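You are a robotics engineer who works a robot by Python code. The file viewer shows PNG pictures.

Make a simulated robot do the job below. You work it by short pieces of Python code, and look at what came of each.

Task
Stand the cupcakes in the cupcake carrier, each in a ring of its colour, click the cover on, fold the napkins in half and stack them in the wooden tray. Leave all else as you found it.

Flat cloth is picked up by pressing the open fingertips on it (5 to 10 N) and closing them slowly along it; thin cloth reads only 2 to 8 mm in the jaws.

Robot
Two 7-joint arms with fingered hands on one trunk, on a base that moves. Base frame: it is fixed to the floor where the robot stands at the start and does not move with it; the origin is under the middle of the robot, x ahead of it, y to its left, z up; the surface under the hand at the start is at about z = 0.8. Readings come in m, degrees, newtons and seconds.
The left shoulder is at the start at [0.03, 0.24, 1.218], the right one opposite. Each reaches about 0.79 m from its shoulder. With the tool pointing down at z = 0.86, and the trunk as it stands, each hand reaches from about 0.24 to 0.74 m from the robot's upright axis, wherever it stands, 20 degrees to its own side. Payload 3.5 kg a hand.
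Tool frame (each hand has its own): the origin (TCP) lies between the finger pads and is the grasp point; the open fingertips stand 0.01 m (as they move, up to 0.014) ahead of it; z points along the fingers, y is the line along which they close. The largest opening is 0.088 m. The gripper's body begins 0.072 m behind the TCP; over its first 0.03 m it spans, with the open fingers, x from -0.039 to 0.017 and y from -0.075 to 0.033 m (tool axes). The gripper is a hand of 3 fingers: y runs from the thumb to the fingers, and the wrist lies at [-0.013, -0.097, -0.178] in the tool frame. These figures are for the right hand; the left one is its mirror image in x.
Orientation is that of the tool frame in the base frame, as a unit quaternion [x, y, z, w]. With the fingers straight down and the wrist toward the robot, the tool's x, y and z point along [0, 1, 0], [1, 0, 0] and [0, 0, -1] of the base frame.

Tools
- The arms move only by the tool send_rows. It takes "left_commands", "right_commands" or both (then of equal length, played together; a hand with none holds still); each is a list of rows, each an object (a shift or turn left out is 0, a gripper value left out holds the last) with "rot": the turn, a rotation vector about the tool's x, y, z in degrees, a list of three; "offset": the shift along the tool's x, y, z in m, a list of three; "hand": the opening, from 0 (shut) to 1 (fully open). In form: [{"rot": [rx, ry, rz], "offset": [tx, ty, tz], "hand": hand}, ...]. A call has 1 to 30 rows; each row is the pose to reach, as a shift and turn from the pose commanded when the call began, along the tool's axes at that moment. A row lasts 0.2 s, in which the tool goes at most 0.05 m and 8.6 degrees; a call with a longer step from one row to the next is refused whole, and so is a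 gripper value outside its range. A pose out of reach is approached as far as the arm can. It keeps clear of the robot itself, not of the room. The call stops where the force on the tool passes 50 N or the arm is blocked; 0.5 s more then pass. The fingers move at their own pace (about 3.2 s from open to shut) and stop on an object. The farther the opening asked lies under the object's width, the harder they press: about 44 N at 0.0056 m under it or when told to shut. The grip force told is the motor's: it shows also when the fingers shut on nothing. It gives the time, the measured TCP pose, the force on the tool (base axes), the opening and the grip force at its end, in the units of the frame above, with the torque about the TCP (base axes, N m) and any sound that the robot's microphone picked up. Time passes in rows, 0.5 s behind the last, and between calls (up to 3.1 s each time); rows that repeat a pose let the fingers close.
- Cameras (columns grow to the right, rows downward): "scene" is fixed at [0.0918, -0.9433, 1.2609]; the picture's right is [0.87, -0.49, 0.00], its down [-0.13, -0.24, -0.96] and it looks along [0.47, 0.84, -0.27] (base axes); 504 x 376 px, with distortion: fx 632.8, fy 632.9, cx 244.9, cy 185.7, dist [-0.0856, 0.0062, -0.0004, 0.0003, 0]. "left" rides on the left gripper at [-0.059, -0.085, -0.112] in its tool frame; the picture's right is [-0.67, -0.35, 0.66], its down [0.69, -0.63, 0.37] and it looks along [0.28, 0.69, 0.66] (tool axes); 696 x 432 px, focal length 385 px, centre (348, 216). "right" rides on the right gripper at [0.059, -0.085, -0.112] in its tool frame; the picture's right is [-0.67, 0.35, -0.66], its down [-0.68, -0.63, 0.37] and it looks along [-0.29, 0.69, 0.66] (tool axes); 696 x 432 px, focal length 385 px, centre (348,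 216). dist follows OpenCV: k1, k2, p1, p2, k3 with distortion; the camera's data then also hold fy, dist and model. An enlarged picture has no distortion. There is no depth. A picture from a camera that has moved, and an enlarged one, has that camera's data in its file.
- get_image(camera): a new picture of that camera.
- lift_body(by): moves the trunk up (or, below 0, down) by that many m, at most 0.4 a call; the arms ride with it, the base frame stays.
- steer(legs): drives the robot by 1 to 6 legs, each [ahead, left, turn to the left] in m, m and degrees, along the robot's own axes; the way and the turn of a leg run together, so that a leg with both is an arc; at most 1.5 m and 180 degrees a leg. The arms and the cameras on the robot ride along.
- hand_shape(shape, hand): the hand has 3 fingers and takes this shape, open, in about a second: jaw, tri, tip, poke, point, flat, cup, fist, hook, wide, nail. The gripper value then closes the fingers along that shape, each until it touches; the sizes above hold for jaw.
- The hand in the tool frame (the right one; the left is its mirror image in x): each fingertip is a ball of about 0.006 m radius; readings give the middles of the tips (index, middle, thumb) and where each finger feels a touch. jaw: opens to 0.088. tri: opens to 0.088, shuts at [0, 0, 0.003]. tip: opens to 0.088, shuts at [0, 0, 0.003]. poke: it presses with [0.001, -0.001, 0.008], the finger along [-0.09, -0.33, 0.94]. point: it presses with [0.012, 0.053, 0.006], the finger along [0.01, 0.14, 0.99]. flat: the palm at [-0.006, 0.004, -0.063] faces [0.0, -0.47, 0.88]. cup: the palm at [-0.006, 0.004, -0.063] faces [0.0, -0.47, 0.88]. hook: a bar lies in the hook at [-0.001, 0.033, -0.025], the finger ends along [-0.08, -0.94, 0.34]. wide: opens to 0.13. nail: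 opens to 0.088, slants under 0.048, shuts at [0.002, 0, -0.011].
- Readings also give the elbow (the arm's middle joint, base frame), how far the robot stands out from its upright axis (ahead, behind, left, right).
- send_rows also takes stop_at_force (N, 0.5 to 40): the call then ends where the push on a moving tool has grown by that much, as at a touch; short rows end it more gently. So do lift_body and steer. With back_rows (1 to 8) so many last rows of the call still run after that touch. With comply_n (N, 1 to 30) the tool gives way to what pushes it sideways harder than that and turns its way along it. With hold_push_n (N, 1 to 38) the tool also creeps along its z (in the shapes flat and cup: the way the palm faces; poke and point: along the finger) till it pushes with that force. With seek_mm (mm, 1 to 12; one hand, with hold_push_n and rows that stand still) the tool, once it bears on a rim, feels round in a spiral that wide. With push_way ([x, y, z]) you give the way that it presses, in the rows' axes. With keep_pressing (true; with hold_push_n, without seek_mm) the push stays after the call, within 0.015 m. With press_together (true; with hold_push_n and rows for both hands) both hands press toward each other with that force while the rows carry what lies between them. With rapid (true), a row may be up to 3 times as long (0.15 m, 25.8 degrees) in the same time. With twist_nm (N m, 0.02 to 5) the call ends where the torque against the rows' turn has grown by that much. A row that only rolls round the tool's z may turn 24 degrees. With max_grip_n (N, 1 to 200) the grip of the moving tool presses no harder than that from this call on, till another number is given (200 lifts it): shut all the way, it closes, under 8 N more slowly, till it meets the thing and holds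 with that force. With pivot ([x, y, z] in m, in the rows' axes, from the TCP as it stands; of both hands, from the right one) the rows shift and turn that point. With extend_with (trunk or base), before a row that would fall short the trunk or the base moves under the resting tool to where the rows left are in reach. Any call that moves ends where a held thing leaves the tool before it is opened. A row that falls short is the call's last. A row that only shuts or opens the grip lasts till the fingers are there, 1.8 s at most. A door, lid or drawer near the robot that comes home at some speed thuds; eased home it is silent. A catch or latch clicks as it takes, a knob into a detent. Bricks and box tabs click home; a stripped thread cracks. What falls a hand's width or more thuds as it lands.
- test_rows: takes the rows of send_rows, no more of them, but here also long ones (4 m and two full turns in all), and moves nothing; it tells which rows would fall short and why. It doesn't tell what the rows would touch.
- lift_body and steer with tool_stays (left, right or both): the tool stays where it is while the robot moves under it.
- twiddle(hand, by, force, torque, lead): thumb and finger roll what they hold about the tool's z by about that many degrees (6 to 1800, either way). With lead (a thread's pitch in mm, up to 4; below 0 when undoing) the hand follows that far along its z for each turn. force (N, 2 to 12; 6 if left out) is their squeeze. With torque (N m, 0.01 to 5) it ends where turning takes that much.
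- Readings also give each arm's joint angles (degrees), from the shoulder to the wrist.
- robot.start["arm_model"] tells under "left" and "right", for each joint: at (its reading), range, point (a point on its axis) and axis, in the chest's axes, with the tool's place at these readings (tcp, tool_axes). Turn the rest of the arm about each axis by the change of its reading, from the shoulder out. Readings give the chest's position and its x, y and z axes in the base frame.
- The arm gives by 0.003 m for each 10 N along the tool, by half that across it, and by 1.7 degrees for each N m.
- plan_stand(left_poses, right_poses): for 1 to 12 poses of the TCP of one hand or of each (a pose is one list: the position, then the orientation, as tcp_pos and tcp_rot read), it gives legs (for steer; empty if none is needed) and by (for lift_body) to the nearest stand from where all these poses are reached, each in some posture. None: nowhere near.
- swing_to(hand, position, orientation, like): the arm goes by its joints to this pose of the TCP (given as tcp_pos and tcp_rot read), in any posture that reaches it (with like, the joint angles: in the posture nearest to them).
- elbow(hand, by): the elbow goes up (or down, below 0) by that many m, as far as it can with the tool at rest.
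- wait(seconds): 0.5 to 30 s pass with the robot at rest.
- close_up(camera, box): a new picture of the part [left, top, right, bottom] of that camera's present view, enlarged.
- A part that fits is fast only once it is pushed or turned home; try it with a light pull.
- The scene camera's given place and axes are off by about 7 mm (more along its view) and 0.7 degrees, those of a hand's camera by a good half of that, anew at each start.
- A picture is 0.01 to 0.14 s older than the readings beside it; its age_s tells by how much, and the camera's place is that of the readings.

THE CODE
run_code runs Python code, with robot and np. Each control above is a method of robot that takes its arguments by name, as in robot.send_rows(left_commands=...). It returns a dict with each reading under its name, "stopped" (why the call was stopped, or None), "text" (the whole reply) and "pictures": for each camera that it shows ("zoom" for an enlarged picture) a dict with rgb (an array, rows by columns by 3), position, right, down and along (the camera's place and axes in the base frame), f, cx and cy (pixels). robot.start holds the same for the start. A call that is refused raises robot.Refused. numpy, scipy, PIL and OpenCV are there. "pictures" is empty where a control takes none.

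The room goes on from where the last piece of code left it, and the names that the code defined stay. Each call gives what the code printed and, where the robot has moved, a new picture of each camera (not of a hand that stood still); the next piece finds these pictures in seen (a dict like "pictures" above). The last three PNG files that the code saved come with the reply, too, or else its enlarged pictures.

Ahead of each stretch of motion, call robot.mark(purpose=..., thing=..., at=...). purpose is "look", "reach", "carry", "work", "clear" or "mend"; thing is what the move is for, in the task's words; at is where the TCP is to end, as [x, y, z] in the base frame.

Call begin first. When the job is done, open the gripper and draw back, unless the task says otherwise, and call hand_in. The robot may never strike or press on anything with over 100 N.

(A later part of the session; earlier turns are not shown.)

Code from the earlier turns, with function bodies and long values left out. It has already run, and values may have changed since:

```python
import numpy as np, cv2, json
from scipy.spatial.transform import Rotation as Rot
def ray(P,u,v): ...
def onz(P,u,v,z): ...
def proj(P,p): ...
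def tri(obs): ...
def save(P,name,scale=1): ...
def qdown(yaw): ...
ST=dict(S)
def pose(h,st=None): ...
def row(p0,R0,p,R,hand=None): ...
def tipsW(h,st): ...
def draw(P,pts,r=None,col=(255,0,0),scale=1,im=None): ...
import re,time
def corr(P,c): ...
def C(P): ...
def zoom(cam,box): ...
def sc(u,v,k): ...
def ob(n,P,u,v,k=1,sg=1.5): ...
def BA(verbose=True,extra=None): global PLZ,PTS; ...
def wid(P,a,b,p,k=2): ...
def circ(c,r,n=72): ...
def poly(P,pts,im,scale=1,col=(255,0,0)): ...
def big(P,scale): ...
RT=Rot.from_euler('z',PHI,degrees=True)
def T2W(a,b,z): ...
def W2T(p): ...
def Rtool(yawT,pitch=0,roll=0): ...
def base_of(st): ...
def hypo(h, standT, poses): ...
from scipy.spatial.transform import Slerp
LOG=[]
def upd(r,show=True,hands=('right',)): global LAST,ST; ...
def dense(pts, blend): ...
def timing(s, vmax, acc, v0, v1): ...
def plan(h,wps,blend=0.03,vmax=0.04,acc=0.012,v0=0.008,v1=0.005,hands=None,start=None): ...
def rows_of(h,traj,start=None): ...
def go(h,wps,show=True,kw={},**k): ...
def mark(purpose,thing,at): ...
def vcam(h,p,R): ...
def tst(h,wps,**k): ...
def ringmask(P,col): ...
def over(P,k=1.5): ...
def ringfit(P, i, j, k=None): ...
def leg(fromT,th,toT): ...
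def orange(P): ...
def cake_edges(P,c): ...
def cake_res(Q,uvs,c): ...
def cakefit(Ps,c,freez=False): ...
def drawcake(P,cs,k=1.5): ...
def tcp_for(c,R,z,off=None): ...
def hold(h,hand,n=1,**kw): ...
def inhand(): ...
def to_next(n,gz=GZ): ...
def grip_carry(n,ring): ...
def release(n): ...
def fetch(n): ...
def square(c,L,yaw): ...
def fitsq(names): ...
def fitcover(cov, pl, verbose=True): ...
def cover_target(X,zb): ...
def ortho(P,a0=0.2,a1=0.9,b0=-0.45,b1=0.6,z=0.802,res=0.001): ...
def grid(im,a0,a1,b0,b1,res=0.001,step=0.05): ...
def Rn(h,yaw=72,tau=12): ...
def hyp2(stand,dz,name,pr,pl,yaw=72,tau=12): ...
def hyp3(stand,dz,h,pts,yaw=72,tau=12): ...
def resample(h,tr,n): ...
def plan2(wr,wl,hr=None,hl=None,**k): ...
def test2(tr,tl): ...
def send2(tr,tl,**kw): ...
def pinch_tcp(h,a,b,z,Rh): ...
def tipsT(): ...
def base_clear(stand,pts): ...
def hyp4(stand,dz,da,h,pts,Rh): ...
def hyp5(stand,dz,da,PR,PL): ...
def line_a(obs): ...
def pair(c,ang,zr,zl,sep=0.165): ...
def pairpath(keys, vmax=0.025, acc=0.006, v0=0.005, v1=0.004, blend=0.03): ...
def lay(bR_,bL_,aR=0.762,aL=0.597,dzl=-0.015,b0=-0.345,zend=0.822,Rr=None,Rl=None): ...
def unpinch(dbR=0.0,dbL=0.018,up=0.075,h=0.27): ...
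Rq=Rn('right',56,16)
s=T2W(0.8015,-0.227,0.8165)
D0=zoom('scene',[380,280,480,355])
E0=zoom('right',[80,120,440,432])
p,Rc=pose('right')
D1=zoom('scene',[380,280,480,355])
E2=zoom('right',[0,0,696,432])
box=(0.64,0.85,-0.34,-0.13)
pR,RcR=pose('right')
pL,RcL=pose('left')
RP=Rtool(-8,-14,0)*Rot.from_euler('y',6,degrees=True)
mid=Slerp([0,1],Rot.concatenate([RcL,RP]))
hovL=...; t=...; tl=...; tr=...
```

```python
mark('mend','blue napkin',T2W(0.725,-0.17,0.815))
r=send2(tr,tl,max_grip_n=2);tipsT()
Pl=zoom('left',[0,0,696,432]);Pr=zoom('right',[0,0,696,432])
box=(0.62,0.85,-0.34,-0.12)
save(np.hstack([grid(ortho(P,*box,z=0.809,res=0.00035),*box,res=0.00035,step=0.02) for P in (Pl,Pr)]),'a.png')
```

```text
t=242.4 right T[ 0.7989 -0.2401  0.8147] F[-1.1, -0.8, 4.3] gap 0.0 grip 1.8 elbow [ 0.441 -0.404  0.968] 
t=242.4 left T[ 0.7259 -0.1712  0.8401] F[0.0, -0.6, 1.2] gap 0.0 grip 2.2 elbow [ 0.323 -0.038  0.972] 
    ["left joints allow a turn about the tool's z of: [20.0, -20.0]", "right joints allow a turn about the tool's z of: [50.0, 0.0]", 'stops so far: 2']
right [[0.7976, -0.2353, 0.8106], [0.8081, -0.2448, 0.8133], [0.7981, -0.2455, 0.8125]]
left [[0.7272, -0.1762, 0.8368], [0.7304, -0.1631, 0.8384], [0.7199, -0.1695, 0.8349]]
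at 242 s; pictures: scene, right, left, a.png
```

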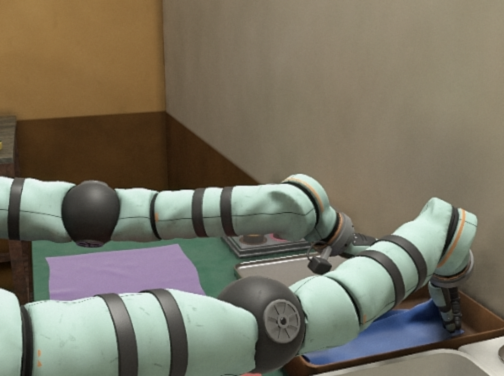

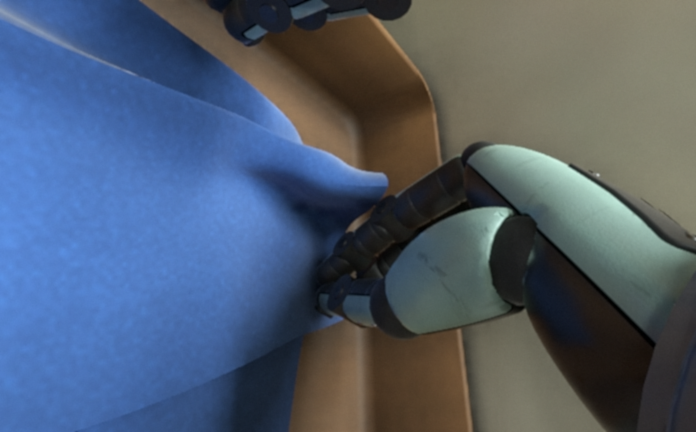

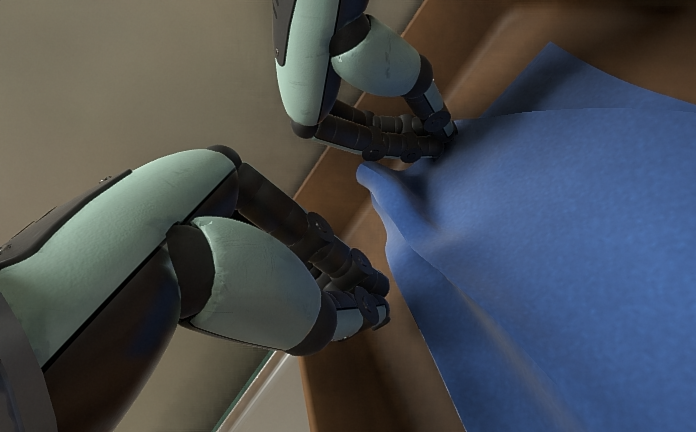

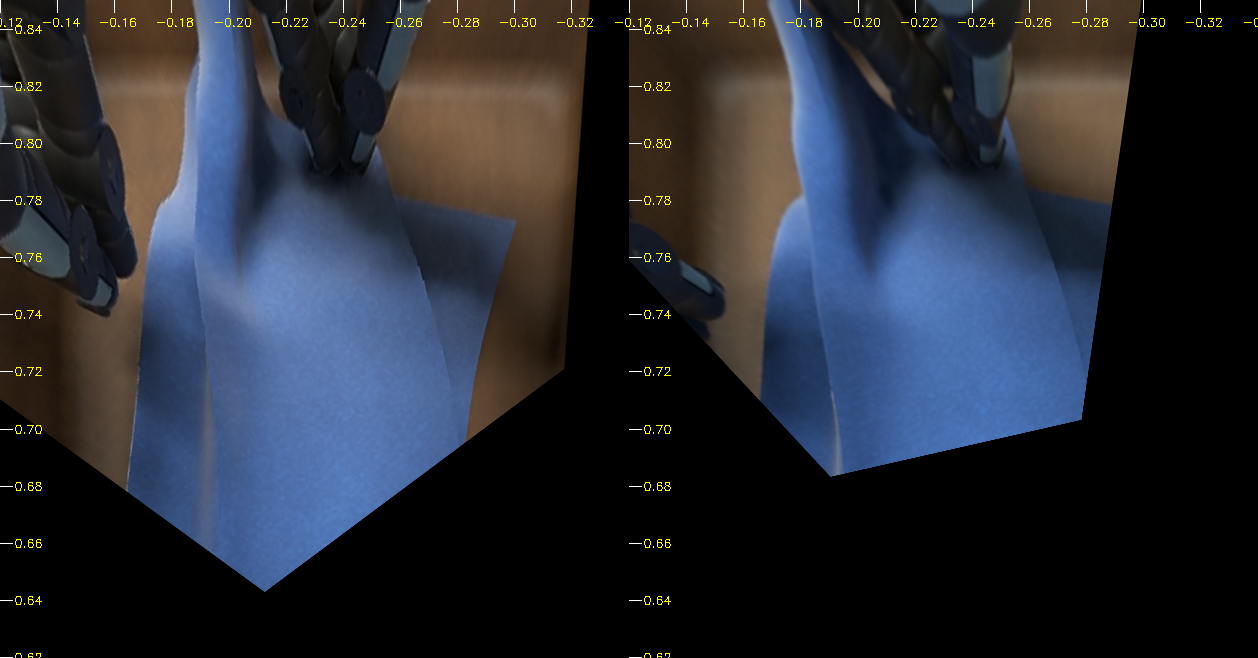

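```python
print(ST['text'])
Pz=zoom('scene',[250,240,504,376]);save(Pz,'a.png')
PL=robot.get_image(camera='left')['pictures']['left'];PL['cam']='left';save(PL,'b.png',1.5)
PRr=robot.get_image(camera='right')['pictures']['right'];PRr['cam']='right';save(PRr,'c.png',1.5)
```

```text
time: 0.0
left_tcp_pos: [0.3447, 0.2125, 0.9222]
left_tcp_rot: [0.707, 0.707, 0.0, 0.0]
left_force: [0.0, 0.0, 0.0]
left_torque: [0.0, 0.0, 0.0]
left_finger_gap: 0.0876
left_grip_force: 0.1
left_shape: jaw
left_fingertips: [[-0.0056, 0.0488, 0.0016], [0.0092, 0.0501, 0.0038], [-0.0004, -0.0506, 0.0006]]
left_joint angles: [-1.3, 6.5, -7.0, 142.1, 43.3, -123.4, 52.3]
left_elbow: [0.032, 0.271, 0.917]
right_tcp_pos: [0.444, -0.1439, 0.9339]
right_tcp_rot: [0.707, 0.707, -0.002, 0.002]
right_force: [0.0, 0.0, 0.0]
right_torque: [0.0, 0.0, 0.0]
right_finger_gap: 0.0876
right_grip_force: 0.1
right_shape: jaw
right_fingertips: [[0.0049, 0.0485, 0.0015], [-0.0094, 0.0499, 0.0031], [-0.0004, -0.0496, 0.0007]]
right_joint angles: [17.5, -4.5, -8.6, 121.7, 31.3, -121.9, 50.8]
right_elbow: [0.128, -0.206, 0.932]
trunk travel left (down, up): [-0.295, 0.16]
robot x, y, heading: [-0.0014, 0.0013, -0.1]
stands out: [0.51, 0.23, 0.32, 0.3]
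chest position: [-0.0075, 0.0004, 1.2193]
chest axes: [[0.9975, 0.0, -0.0704], [0.0, 1.0, -0.0003], [0.0704, 0.0003, 0.9975]]
at 242 s; pictures: a.png, b.png, c.png
```

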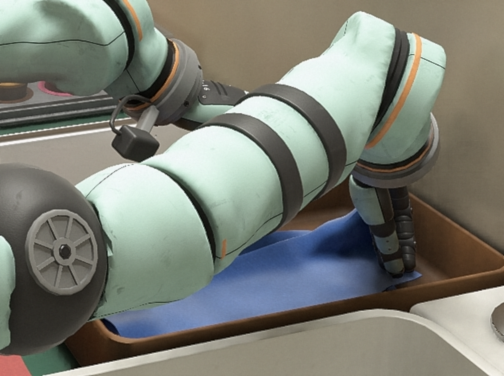

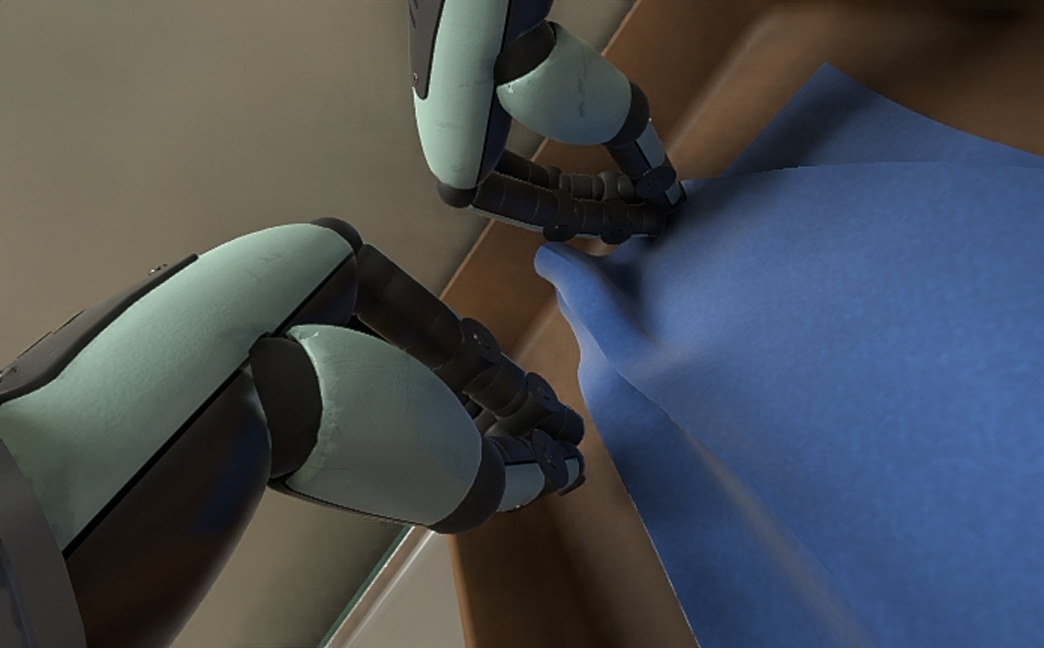

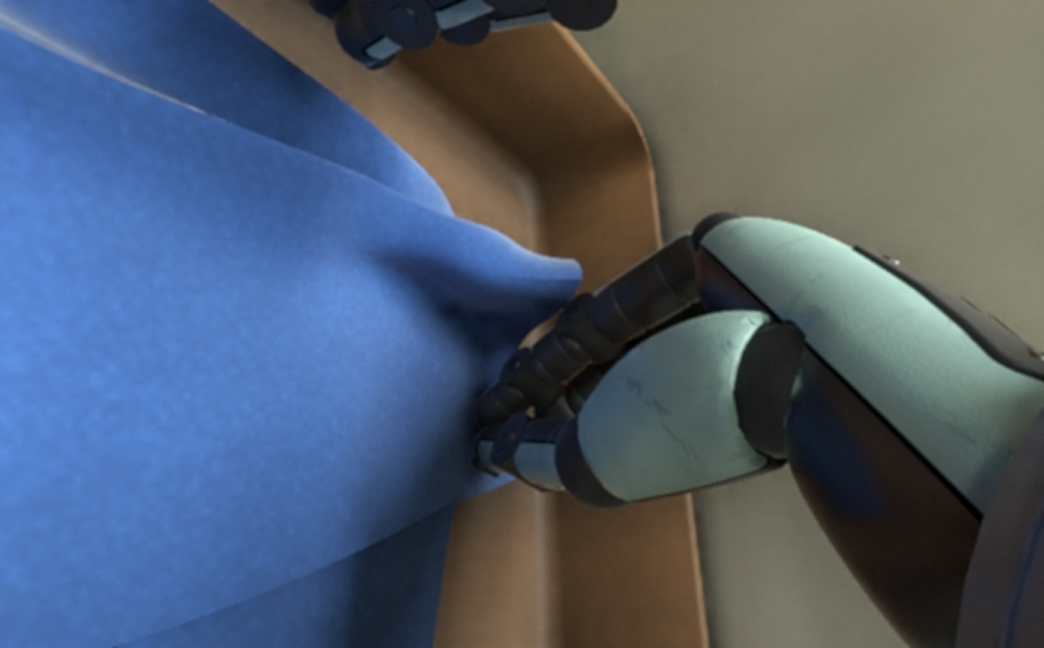

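```python
print(LAST['text'])
o1=ortho(PL,0.5,0.86,-0.36,-0.1,z=0.807,res=0.0005);o2=ortho(PRr,0.5,0.86,-0.36,-0.1,z=0.807,res=0.0005)
save(np.hstack([grid(o1,0.5,0.86,-0.36,-0.1,0.0005),grid(o2,0.5,0.86,-0.36,-0.1,0.0005)]),'a.png')
tipsT()
```

```text
time: 242.4
left_tcp_pos: [0.6796, -0.3072, 0.8401]
left_tcp_rot: [0.805, 0.578, 0.114, 0.07]
left_force: [0.0, -0.6, 1.2]
left_torque: [0.13, 0.3, 0.12]
left_finger_gap: 0.0
left_grip_force: 2.2
left_shape: jaw
left_fingertips: [[-0.0051, 0.0012, 0.0032], [0.0084, 0.0028, 0.0034], [0.0005, -0.0073, 0.0036]]
left_joint angles: [99.5, 4.4, -43.4, 35.5, 45.3, -61.3, 44.4]
left_elbow: [0.31, -0.099, 0.972]
right_tcp_pos: [0.7381, -0.3888, 0.8147]
right_tcp_rot: [0.388, 0.914, -0.028, 0.115]
right_force: [-1.1, -0.8, 4.3]
right_torque: [0.06, -0.04, -0.03]
right_finger_gap: 0.0
right_grip_force: 1.8
right_shape: jaw
right_fingertips: [[0.0047, 0.0031, 0.0032], [-0.0096, 0.0013, 0.0038], [-0.0018, -0.005, 0.0025]]
right_joint angles: [91.5, 24.1, -10.1, 27.7, 60.6, -70.9, -20.2]
right_elbow: [0.355, -0.481, 0.968]
left joints allow a turn about the tool's z of: [20.0, -20.0]
right joints allow a turn about the tool's z of: [50.0, 0.0]
trunk travel left (down, up): [-0.107, 0.347]
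robot x, y, heading: [-0.0876, -0.2598, 4.1]
stands out: [0.85, 0.25, 0.31, 0.32]
chest position: [-0.0175, -0.2554, 1.0178]
chest axes: [[0.9463, 0.0702, -0.3156], [-0.0737, 0.9973, 0.0008], [0.3148, 0.0225, 0.9489]]
stops so far: 2
right [[0.7976, -0.2353, 0.8106], [0.8081, -0.2448, 0.8133], [0.7981, -0.2455, 0.8125]]
left [[0.7272, -0.1762, 0.8368], [0.7304, -0.1631, 0.8384], [0.7199, -0.1695, 0.8349]]
at 242 s; pictures: a.png
```

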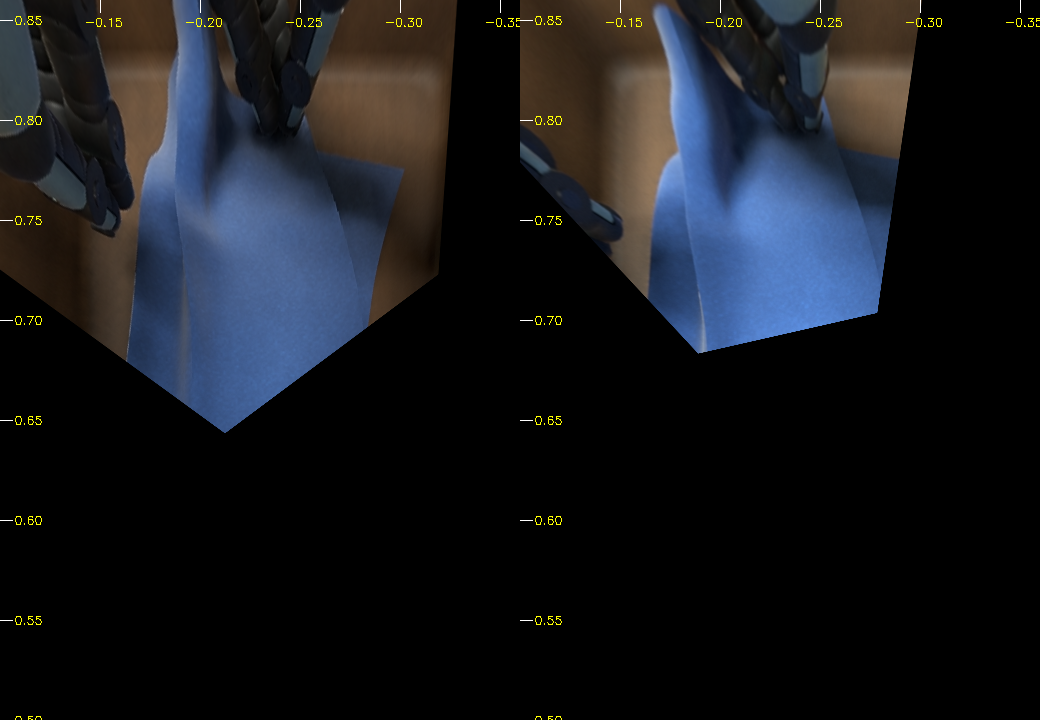

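```python
pL,RL_=pose('left')
tgt=T2W(0.727,-0.176,0.8175)
mark('mend','blue napkin',tgt)
go('left',[(T2W(0.727,-0.175,0.828),RL_),(tgt,RL_)],vmax=0.012,acc=0.004,v0=0.004,v1=0.003,blend=0.005)
r=robot.send_rows(left_commands=[{'hand':0.0}]*6,hold_push_n=5,push_way=[float(x) for x in pose('left')[1].inv().apply([0,0,-1])],keep_pressing=True)
upd(r,True,('left','right'));tipsT()
```

```text
t=243.8 left T[ 0.7274 -0.1756  0.8175] F[-0.7, -0.2, 2.2] gap 0.0 grip 1.7 elbow [ 0.321 -0.048  0.967] 
    ["left joints allow a turn about the tool's z of: [20.0, -10.0]", 'stops so far: 2']
t=245.2 left T[ 0.7272 -0.1759  0.8164] F[-0.1, 0.3, 5.3] gap 0.0 grip 2.1 elbow [ 0.321 -0.049  0.967] 
t=245.2 right T[ 0.7985 -0.2402  0.8147] F[-0.5, -0.5, 3.9] gap 0.0 grip 1.5 elbow [ 0.441 -0.404  0.968] 
    ["left joints allow a turn about the tool's z of: [20.0, -10.0]", 'stops so far: 2']
right [[0.7972, -0.2353, 0.8106], [0.8077, -0.2449, 0.8133], [0.7977, -0.2456, 0.8125]]
left [[0.7264, -0.18, 0.8133], [0.7317, -0.1677, 0.8147], [0.7224, -0.1723, 0.8119]]
at 245 s; pictures: scene, left
```

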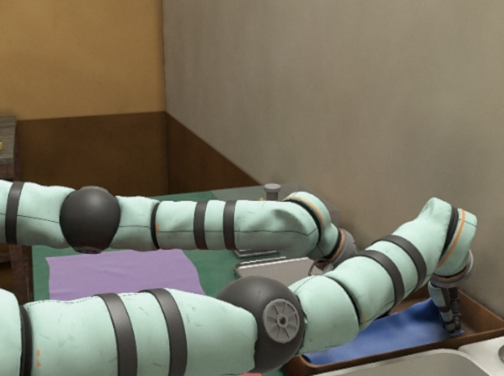

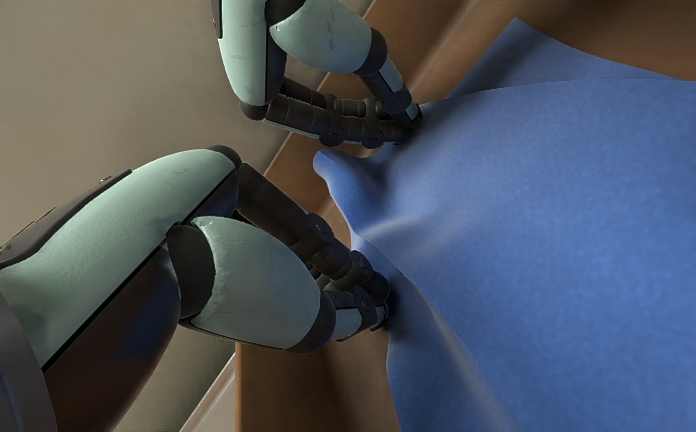

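```python
pR,RR_=pose('right')
tgt=pR+T2W(-0.013,-0.042,0)
mark('mend','blue napkin',tgt)
print(tst('right',[(tgt,RR_)],vmax=0.006,acc=0.002,v0=0.002,v1=0.002))
go('right',[(tgt,RR_)],vmax=0.006,acc=0.002,v0=0.002,v1=0.002,kw=dict(hold_push_n=4,push_way=[float(x) for x in RR_.inv().apply([0,0,-1])]))
tipsT();print(ST['left_force'])
PL=robot.get_image(camera='left')['pictures']['left'];PL['cam']='left'
PRr=robot.get_image(camera='right')['pictures']['right'];PRr['cam']='right'
o1=ortho(PL,0.6,0.86,-0.36,-0.1,z=0.807,res=0.0005);o2=ortho(PRr,0.6,0.86,-0.36,-0.1,z=0.807,res=0.0005)
save(np.hstack([grid(o1,0.6,0.86,-0.36,-0.1,0.0005),grid(o2,0.6,0.86,-0.36,-0.1,0.0005)]),'a.png');save(PL,'b.png');save(zoom('scene',[250,240,504,376]),'c.png')
```

```text
(10, 'every row is in reach')
t=247.7 right T[ 0.7841 -0.2827  0.8148] F[-0.6, 2.7, 2.7] gap 0.0 grip 1.8 elbow [ 0.435 -0.45   0.924] 
    ['left_touch: [-, -, [-0.0011, -0.006, 0.0068]]', "right joints allow a turn about the tool's z of: [80.0, -10.0]", 'stops so far: 2']
right [[0.7837, -0.2772, 0.8109], [0.7933, -0.2874, 0.8134], [0.7832, -0.288, 0.8126]]
left [[0.7279, -0.1807, 0.8124], [0.7317, -0.1677, 0.8145], [0.7224, -0.1723, 0.8117]]
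[-0.3, 0.3, 5.4]
at 248 s; pictures: scene, right, a.png, b.png, c.png
```

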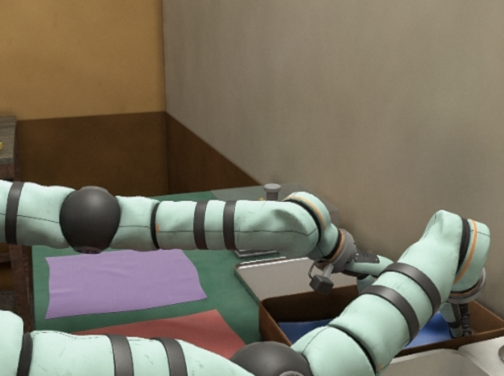

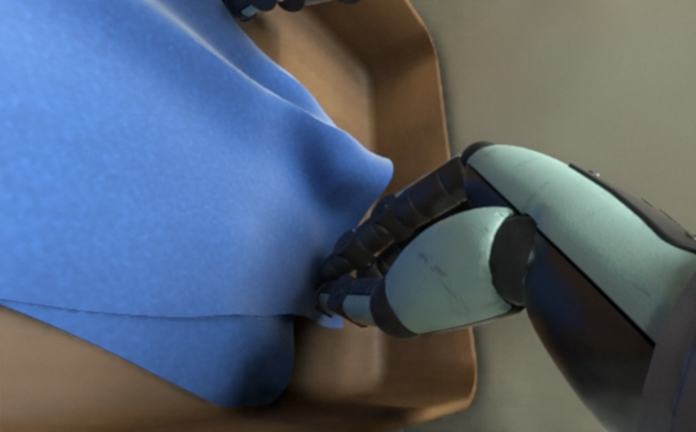

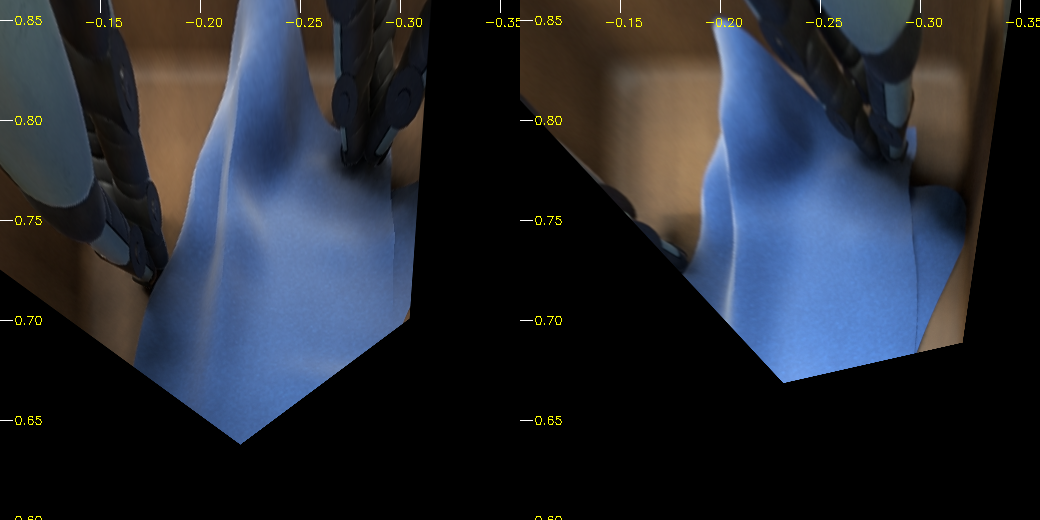

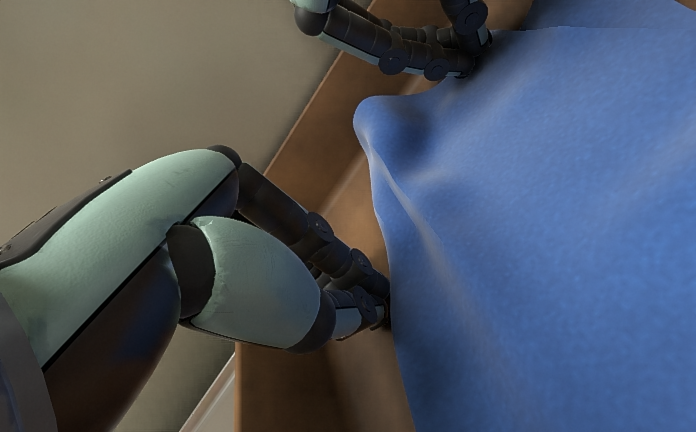

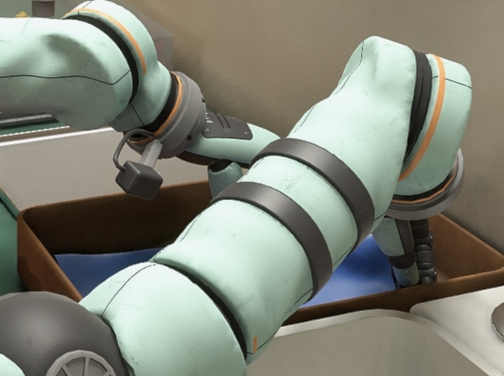

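```python
ZL=zoom('left',[300,0,696,330]);save(ZL,'a.png');ZR=zoom('right',[150,0,500,432]);save(ZR,'b.png')
print(ZL['rgb'].shape,ZR['rgb'].shape)
p,e=tri([(C(PL),360,105),(C(PRr),391,165)]);print('apex',W2T(p).round(3),e)
pL,RL_=pose('left')
for q in [(0.758,-0.208),(0.752,-0.205),(0.748,-0.203),(0.742,-0.2)]:
    print(q,tst('left',[(pL+[0,0,0.03],RL_),(T2W(q[0],q[1],0.85),RL_),(T2W(q[0],q[1],0.816),RL_),(T2W(q[0]+0.008,q[1]+0.028,0.816),RL_)]))
```

```text
(432, 696, 3) (432, 696, 3)
apex [ 0.79  -0.234  0.838] [0.0004, 0.0004]
(0.758, -0.208) (7, 'left hand would fall short: row 3, 4, 5, 6, 7 (row 3: the arm is stretched; short by 0.014 m and 0.0 degrees; the last pose is in reach with the trunk moved by -0.1 m; with extend_with the robot looks for a place from which the rows are in reach)')
(0.752, -0.205) (6, 'left hand would fall short: row 3, 4, 5, 6 (row 3: the arm is stretched; short by 0.024 m and 0.0 degrees; the last pose is in reach with the trunk moved by -0.05 m; with extend_with the robot looks for a place from which the rows are in reach)')
(0.748, -0.203) (6, 'left hand would fall short: row 3, 4, 5, 6 (row 3: the arm is stretched; short by 0.019 m and 0.0 degrees; the last pose is in reach with the trunk moved by -0.05 m; with extend_with the robot looks for a place from which the rows are in reach)')
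(0.742, -0.2) (6, "left hand would fall short: row 3, 4, 5, 6 (row 3: the arm would meet the robot's body; short by 0.015 m and 0.0 degrees; the last pose is in reach with the trunk moved by -0.05 m; with extend_with the robot looks for a place from which the rows are in reach)")
at 248 s; pictures: scene, a.png, b.png
```

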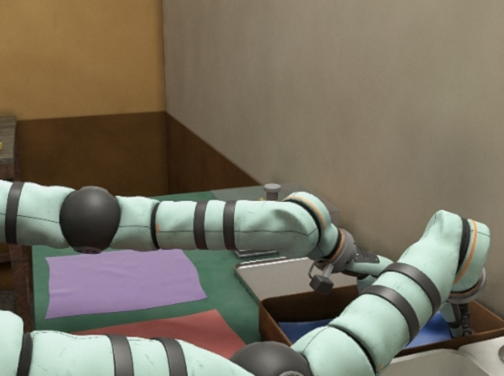

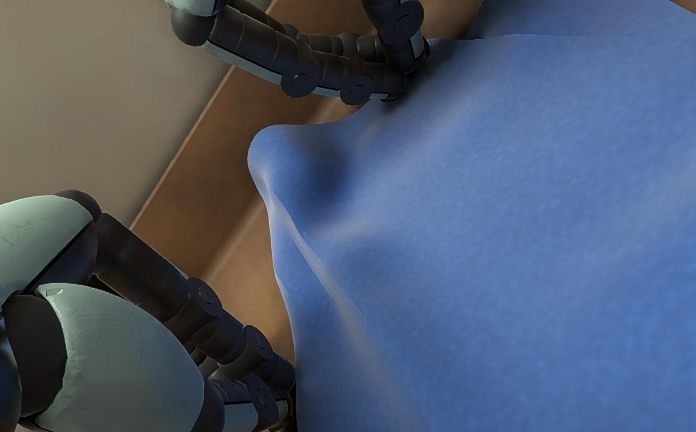

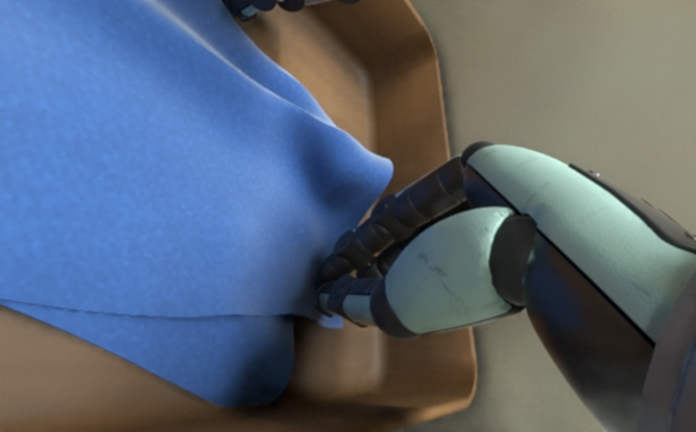

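```python
pL,RL_=pose('left')
def tiltT(R,da,db):
    # lean the fingers toward +a by da and toward -b by db (degrees)
    return RT*Rot.from_euler('y',-da,degrees=True)*Rot.from_euler('x',-db,degrees=True)*RT.inv()*R
tl_=np.array(ST['left_fingertips'])
for da,db,yw in [(4,0,0),(6,0,0),(8,0,0),(4,5,0),(6,5,0),(8,6,0),(10,6,0),(4,10,0),(6,5,10),(6,5,-10),(12,6,0)]:
    R=tiltT(Rot.from_euler('z',yw,degrees=True)*RL_,da,db)
    q=(0.756,-0.207)
    t=tst('left',[(pL+[0,0,0.025],RL_),(T2W(q[0],q[1],0.845),R),(T2W(q[0],q[1],0.816),R),(T2W(q[0]+0.008,q[1]+0.028,0.816),R)],vmax=0.02,blend=0.005)
    print(da,db,yw,W2T(R.apply([0,0,1])).round(2),W2T(R.apply(tl_)).round(4).tolist(),t[1][:130])
```

```text
4 0 0 [ 0.32  0.07 -0.94] [[0.0009, -0.0049, -0.0037], [0.0047, 0.0081, -0.0014], [-0.0045, 0.0036, -0.0049]] left hand would fall short: row 3, 4, 5, 6, 7, 8 (row 3: the arm is stretched; short by 0.006 m and 1.0 degrees; the last pose is 
6 0 0 [ 0.36  0.07 -0.93] [[0.0011, -0.0049, -0.0037], [0.0047, 0.0081, -0.0012], [-0.0043, 0.0036, -0.005]] left hand would fall short: row 4, 5, 6, 7, 8 (row 4: the arm is stretched; short by 0.021 m and 3.0 degrees; the last pose is in 
8 0 0 [ 0.39  0.07 -0.92] [[0.0012, -0.0049, -0.0037], [0.0048, 0.0081, -0.0011], [-0.0041, 0.0036, -0.0052]] left hand would fall short: row 4, 5, 6, 7, 8 (row 4: the arm is stretched; short by 0.018 m and 3.0 degrees; the last pose is in 
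4 5 0 [ 0.32 -0.01 -0.95] [[0.0009, -0.0052, -0.0033], [0.0047, 0.008, -0.0021], [-0.0044, 0.0032, -0.0052]] left hand would fall short: row 3, 4, 5, 6, 7, 8 (row 3: the arm is stretched; short by 0.004 m and 1.0 degrees; the last pose is 
6 5 0 [ 0.36 -0.01 -0.93] [[0.001, -0.0052, -0.0033], [0.0048, 0.008, -0.0019], [-0.0042, 0.0032, -0.0053]] left hand would fall short: row 4, 5, 6, 7, 8 (row 4: the arm is stretched; short by 0.017 m and 3.0 degrees; the last pose is in 
8 6 0 [ 0.39 -0.03 -0.92] [[0.0011, -0.0052, -0.0031], [0.0049, 0.0079, -0.0019], [-0.0041, 0.0031, -0.0055]] left hand would fall short: row 5, 6, 7, 8, 9 (row 5: the arm is stretched; short by 0.008 m and 2.0 degrees; the last pose is in 
10 6 0 [ 0.42 -0.03 -0.91] [[0.0012, -0.0052, -0.0031], [0.0049, 0.0079, -0.0017], [-0.0039, 0.0031, -0.0056]] left hand would fall short: row 6, 7, 8, 9 (row 6: the arm is stretched; short by 0.015 m and 1.0 degrees; the last pose is in rea
4 10 0 [ 0.32 -0.1  -0.94] [[0.0009, -0.0054, -0.0028], [0.0048, 0.0077, -0.0028], [-0.0044, 0.0027, -0.0054]] left hand would fall short: row 4, 5, 6, 7, 8, 9 (row 4: the arm would meet the robot's body; short by 0.008 m and 2.0 degrees; th
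6 5 10 [ 0.34  0.03 -0.94] [[0.0019, -0.005, -0.0032], [0.0033, 0.0086, -0.0022], [-0.0048, 0.0023, -0.0053]] left hand would fall short: row 4, 5, 6, 7, 8, 9 (row 4: the arm is stretched; short by 0.01 m and 3.0 degrees; the last pose is i
6 5 -10 [ 0.36 -0.06 -0.93] [[0.0002, -0.0052, -0.0034], [0.0061, 0.007, -0.0017], [-0.0036, 0.0039, -0.0053]] left hand would fall short: row 5, 6, 7, 8, 9 (row 5: the arm is stretched; short by 0.013 m and 4.0 degrees; the last pose is in 
12 6 0 [ 0.45 -0.03 -0.89] [[0.0013, -0.0052, -0.0031], [0.005, 0.0079, -0.0016], [-0.0037, 0.0031, -0.0058]] left hand would fall short: row 8, 9, 10 (row 8: the arm is stretched; short by 0.007 m and 0.0 degrees; the last pose is in reach
at 248 s; pictures: scene
```

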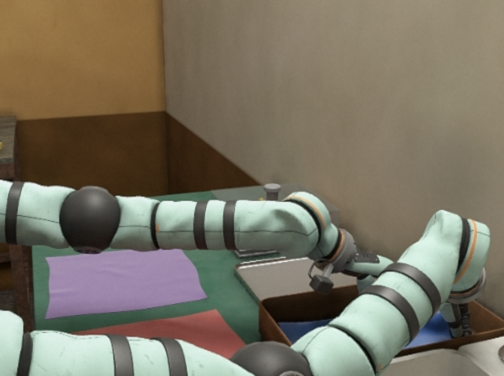

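```python
for j,m in enumerate(robot.start['arm_model']['left']['joints'] if 'joints' in robot.start['arm_model']['left'] else []): print(j,m['range'])
for da,db in[(0,0),(0,4),(3,4)]:
  R=tiltT(RL_,da,db)
  for q in [(0.738,-0.2),(0.732,-0.197),(0.726,-0.196),(0.72,-0.194)]:
    t=tst('left',[(pL+[0,0,0.016],RL_),(T2W(q[0],q[1],0.834),R),(T2W(q[0],q[1],0.815),R),(T2W(q[0]+0.004,q[1]+0.028,0.815),R)],vmax=0.012,blend=0.005)
    print(da,db,q,t[1][:140])
```

```text
0 0 (0.738, -0.2) left hand would fall short: row 3, 4, 5, 6, 7, 8 (row 3: the arm is stretched; short by 0.005 m and 0.0 degrees; the last pose is in reach w
0 0 (0.732, -0.197) left hand would fall short: row 4, 5 (row 4: the arm is stretched; short by 0.006 m and 0.0 degrees; another posture of the arm reaches the 
0 0 (0.726, -0.196) every row is in reach
0 0 (0.72, -0.194) every row is in reach
0 4 (0.738, -0.2) left hand would fall short: row 4, 5, 6, 7, 8, 9 (row 4: the arm is stretched; short by 0.008 m and 1.0 degrees; the last pose is in reach w
0 4 (0.732, -0.197) every row is in reach
0 4 (0.726, -0.196) every row is in reach
0 4 (0.72, -0.194) every row is in reach
3 4 (0.738, -0.2) every row is in reach
3 4 (0.732, -0.197) every row is in reach
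3 4 (0.726, -0.196) every row is in reach
3 4 (0.72, -0.194) every row is in reach
at 248 s; pictures: scene
```

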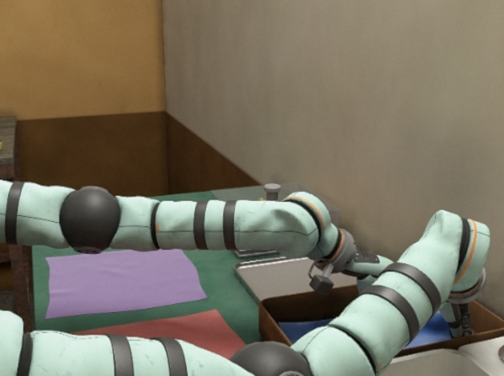

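```python
R=tiltT(RL_,3,4);q=(0.737,-0.2)
mark('mend','blue napkin',T2W(q[0]+0.003,q[1]+0.016,0.817))
go('left',[(pL+T2W(0,0.002,0.022),RL_),(T2W(q[0],q[1],0.84),R),(T2W(q[0],q[1],0.8185),R)],vmax=0.014,acc=0.005,v0=0.005,v1=0.003,blend=0.01)
def down(h):return [float(x) for x in pose(h)[1].inv().apply([0,0,-1])]
p0,R0=pose('left')
rows=[{}]*3+[row(p0,R0,p0+T2W(0.003,0.016,0)*s,R0) for s in(0.12,0.3,0.5,0.7,0.88,1)]
rows=[dict(r_,hand=0.0) for r_ in rows]
upd(robot.send_rows(left_commands=rows,hold_push_n=5,push_way=down('left')),True,('left','right'));tipsT()
def look(a0=0.6,a1=0.86,b0=-0.36,b1=-0.1,z=0.807,name='a.png',res=0.0005):
    global PL,PRr
    PL=robot.get_image(camera='left')['pictures']['left'];PL['cam']='left'
    PRr=robot.get_image(camera='right')['pictures']['right'];PRr['cam']='right'
    o1=ortho(PL,a0,a1,b0,b1,z=z,res=res);o2=ortho(PRr,a0,a1,b0,b1,z=z,res=res)
    save(np.hstack([grid(o1,a0,a1,b0,b1,res),grid(o2,a0,a1,b0,b1,res)]),name)
look();save(PRr,'b.png')
```

```text
t=249.8 left T[ 0.7385 -0.2004  0.8175] F[1.4, -0.1, 2.1] gap 0.0 grip 2.2 elbow [ 0.318 -0.087  0.985] 
    ["left joints allow a turn about the tool's z of: [10.0, 0.0]", 'stops so far: 2']
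t=252.0 left T[ 0.7411 -0.1845  0.8158] F[-0.4, -2.8, 4.7] gap 0.0 grip 2.5 elbow [ 0.32  -0.072  0.979] 
t=252.0 right T[ 0.7844 -0.2829  0.8147] F[-1.0, 1.8, 2.9] gap 0.0 grip 2.4 elbow [ 0.435 -0.45   0.924] 
    ["left joints allow a turn about the tool's z of: [10.0, 0.0]", 'stops so far: 2']
right [[0.7832, -0.2774, 0.8112], [0.7935, -0.2876, 0.8133], [0.7835, -0.2883, 0.8125]]
left [[0.7439, -0.1895, 0.814], [0.7457, -0.1765, 0.8137], [0.7376, -0.1829, 0.813]]
at 252 s; pictures: scene, left, a.png, b.png
```

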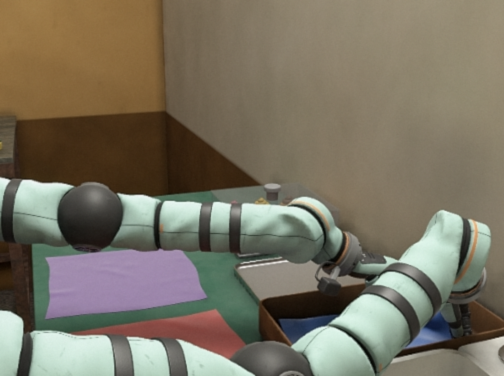

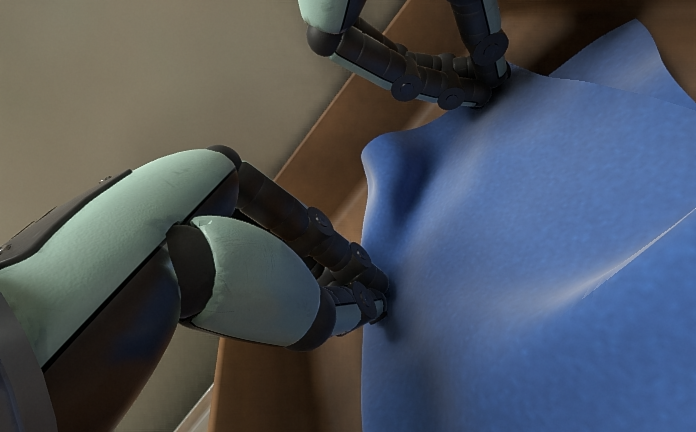

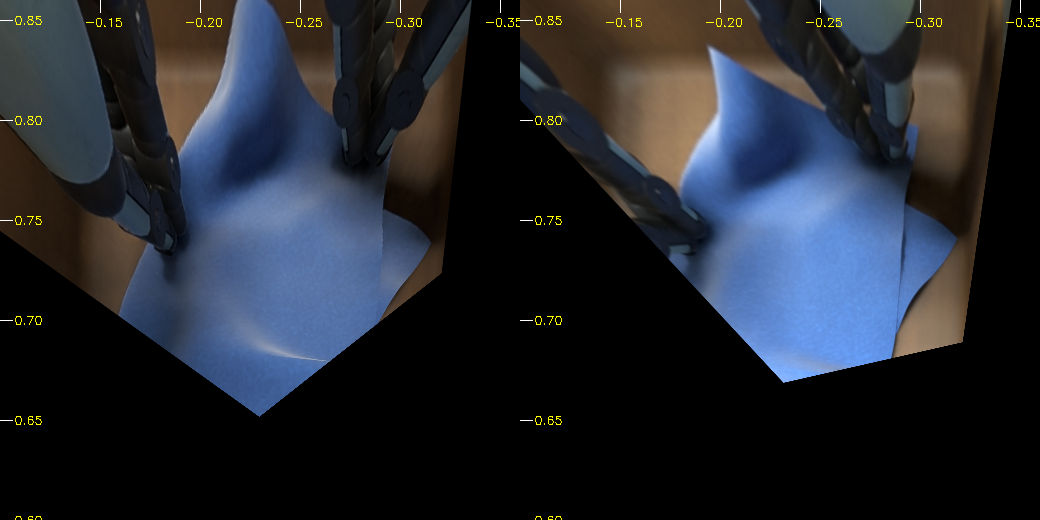

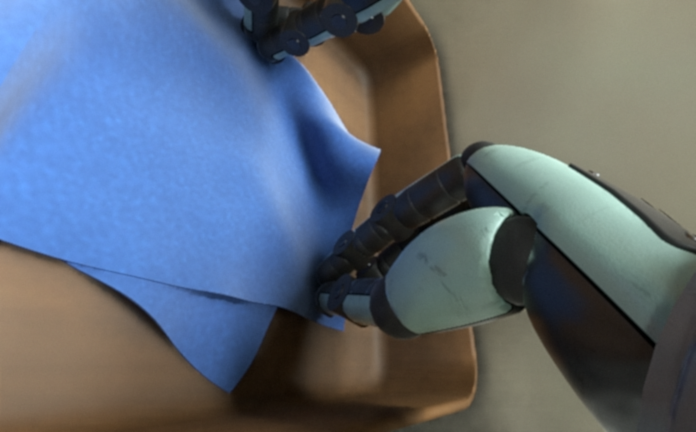

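```python
print(robot.start['arm_model']['left'].keys() if isinstance(robot.start['arm_model']['left'],dict) else type(robot.start['arm_model']['left']))
am=robot.start['arm_model']['left']
print(am)
def proj(P,pT):
    w=T2W(*pT)-P['position'];z=w@P['along'];return (int(P['cx']+P['f']*(w@P['right'])/z),int(P['cy']+P['f']*(w@P['down'])/z))
pL,RL_=pose('left')
for yaw in(0,-20,-40,-60,-80):
  for q in[(0.60,-0.25,0.89)]:
    R=Rtool(yaw,-2)
    t=tst('left',[(pL+T2W(-0.005,0,0.05),RL_),(T2W(*q),R),(T2W(0.6,-0.272,0.812),R)])
    V=vcam('left',T2W(*q),R)
    print(yaw,q,t[1][:150],[proj(V,(a,b,0.807)) for a,b in[(0.55,-0.16),(0.55,-0.29),(0.68,-0.28),(0.79,-0.29)]],W2T(V['position']).round(2))
```

```text
dict_keys(['at', 'range', 'point', 'axis', 'slides', 'tcp', 'tool_axes'])
{'at': [-1.3, 6.54, -7.02, 142.06, 43.26, -123.42, 52.26], 'range': [[-66.0, 170.0], [-23.0, 147.0], [-147.0, 147.0], [2.0, 144.0], [-164.0, 164.0], [-164.0, 164.0], [-172.0, 172.0]], 'point': [[0.0383, 0.1726, 0.0012], [0.0378, 0.24, 0.0012], [0.036, 0.2503, -0.0885], [0.0602, 0.2711, -0.2989], [0.1398, 0.2558, -0.2476], [0.2617, 0.2246, -0.0994], [0.2978, 0.2246, -0.1408]], 'axis': [[0.0004, -0.9552, -0.2958], [0.9998, 0.0067, -0.0203], [0.0209, -0.1142, 0.9932], [-0.118, -0.9868, -0.111], [-0.6269, 0.1607, -0.7624], [-0.845, -0.5298, -0.0729], [-0.6571, 0.0001, 0.7538]], 'slides': [False, False, False, False, False, False, False], 'tcp': [0.3709, 0.2119, -0.2699], 'tool_axes': [[0.0002, 1.0, 0.0001], [0.9975, -0.0002, 0.0711], [0.0711, 0.0001, -0.9975]]}
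0 (0.6, -0.25, 0.89) every row is in reach [(380, 522), (603, 374), (430, 201), (377, 117)] [ 0.51 -0.31  1.  ]
-20 (0.6, -0.25, 0.89) every row is in reach [(441, 574), (602, 318), (395, 226), (324, 172)] [ 0.5  -0.28  1.  ]
-40 (0.6, -0.25, 0.89) every row is in reach [(526, 603), (581, 271), (369, 259), (285, 235)] [ 0.49 -0.24  1.  ]
-60 (0.6, -0.25, 0.89) every row is in reach [(623, 588), (547, 238), (351, 298), (257, 306)] [ 0.51 -0.2   1.  ]
-80 (0.6, -0.25, 0.89) every row is in reach [(705, 520), (510, 221), (342, 343), (241, 391)] [ 0.53 -0.17  1.  ]
at 252 s; pictures: scene
```

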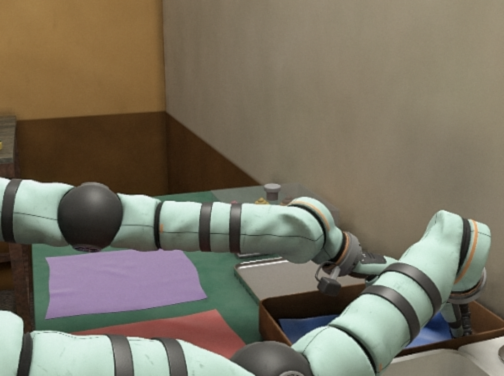

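```python
R=Rtool(-60,-2);q=T2W(0.59,-0.24,0.89)
mark('mend','blue napkin',q)
go('left',[(pL+T2W(-0.005,0,0.05),RL_),(q,R)],vmax=0.03,acc=0.008,hands=[0.0,0.4],kw=dict(max_grip_n=14))
look(0.5,0.86);save(zoom('scene',[250,240,504,376]),'b.png');save(PRr,'c.png')
```

```text
t=256.0 left T[ 0.5884 -0.2396  0.8887] F[0.1, -0.3, 0.6] gap 0.0344 grip 0.0 elbow [0.321 0.005 0.957] 
    ["left joints allow a turn about the tool's z of: [30.0, -100.0]", 'stops so far: 2']
at 256 s; pictures: scene, left, a.png, b.png, c.png
```

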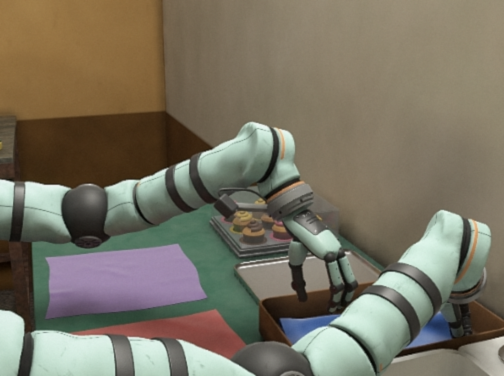

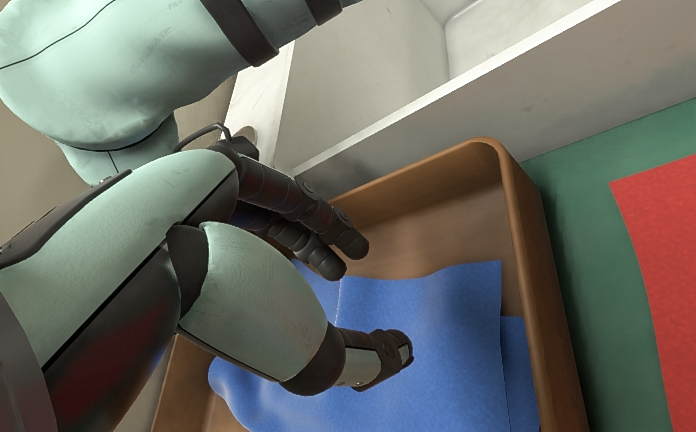

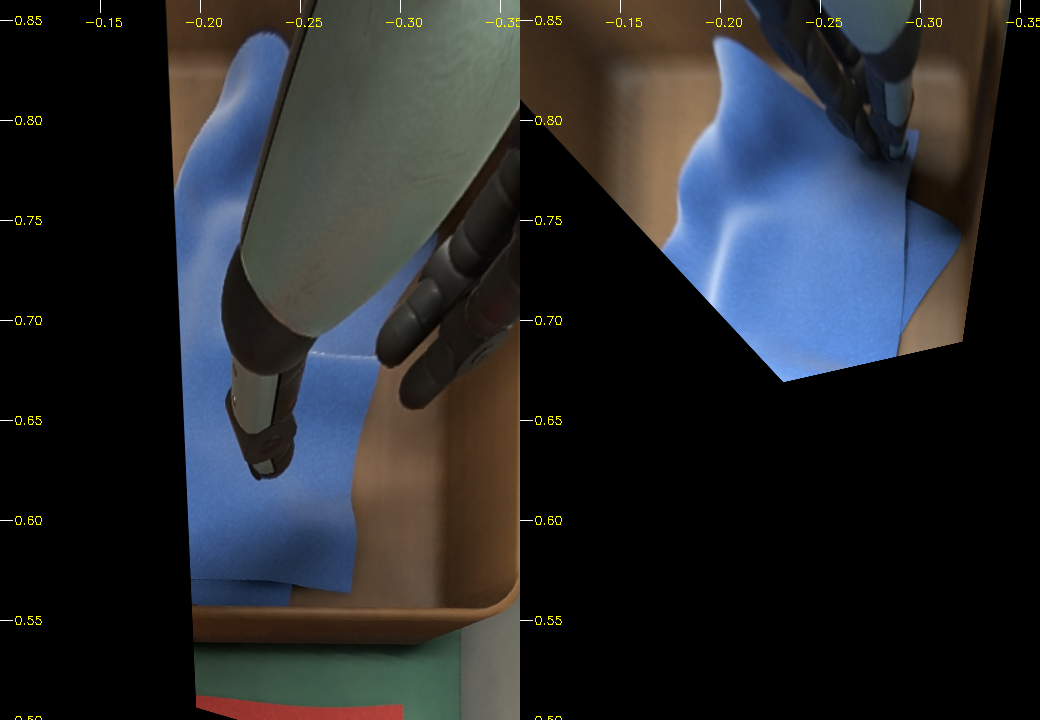

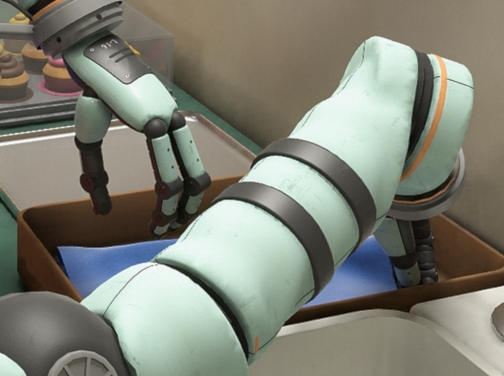

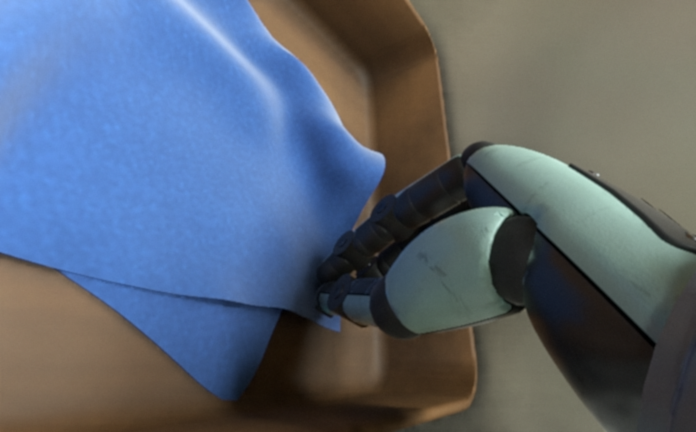

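```python
pR,RR_=pose('right')
for yaw in(56,65,75,85):
    out=[]
    for tau in(0,4,7,10,13,16):
        R=Rn('right',yaw,tau)
        t=tst('right',[(pR+T2W(0,0.003,0.02),RR_),(T2W(0.781,-0.268,0.832),R),(T2W(0.781,-0.268,0.808),R)],vmax=0.012,blend=0.005)
        out.append((tau,'ok' if 'every' in t[1] else re.findall(r'\(row \d+: (.*?); short by ([\d.]+)',t[1])))
    print(yaw,out)
ZR=zoom('right',[200,130,440,410]);save(ZR,'a.png')
print(W2T(onz(C(PRr),340,331,0.806)),W2T(onz(C(PRr),237,401,0.808)),W2T(onz(C(PRr),279,310,0.807)))
print([ (e.get('time'),e.get('right_finger_gap'),e.get('right_fingertips')) for e in LOG if e.get('right_finger_gap') is not None and 0.025<e['right_finger_gap']<0.06][-4:])
```

```text
56 [(0, [('the arm is stretched', '0.006')]), (4, 'ok'), (7, 'ok'), (10, 'ok'), (13, 'ok'), (16, 'ok')]
65 [(0, [('the arm is stretched', '0.004')]), (4, [('the arm is stretched', '0.007')]), (7, 'ok'), (10, 'ok'), (13, 'ok'), (16, 'ok')]
75 [(0, [('the arm is stretched', '0.003')]), (4, [('the arm is stretched', '0.003')]), (7, [('the arm is stretched', '0.003')]), (10, [('the arm is stretched', '0.007')]), (13, 'ok'), (16, 'ok')]
85 [(0, [('the arm is stretched', '0.004')]), (4, [('the arm is stretched', '0.003')]), (7, [('the arm is stretched', '0.003')]), (10, [('the arm is stretched', '0.003')]), (13, [('the arm is stretched', '0.002')]), (16, [('the arm is stretched', '0.006')])]
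[ 0.7965 -0.299   0.806 ] [ 0.7435 -0.3207  0.808 ] [ 0.7599 -0.2933  0.807 ]
[(154.9, 0.0476, [[0.0061, 0.0304, 0.0026], [-0.0091, 0.0299, 0.0037], [-0.0004, -0.0312, 0.0021]]), (156.6, 0.0476, [[0.0061, 0.0304, 0.0026], [-0.0091, 0.0299, 0.0037], [0.0004, -0.0304, 0.0021]]), (158.3, 0.0432, [[0.0049, 0.0312, 0.0038], [-0.0091, 0.0252, 0.0036], [0.0001, -0.0281, 0.0022]]), (184.0, 0.0568, [[0.0036, 0.032, 0.0051], [-0.009, 0.0245, 0.0017], [0.0, -0.0322, 0.0032]])]
at 256 s; pictures: scene, a.png
```

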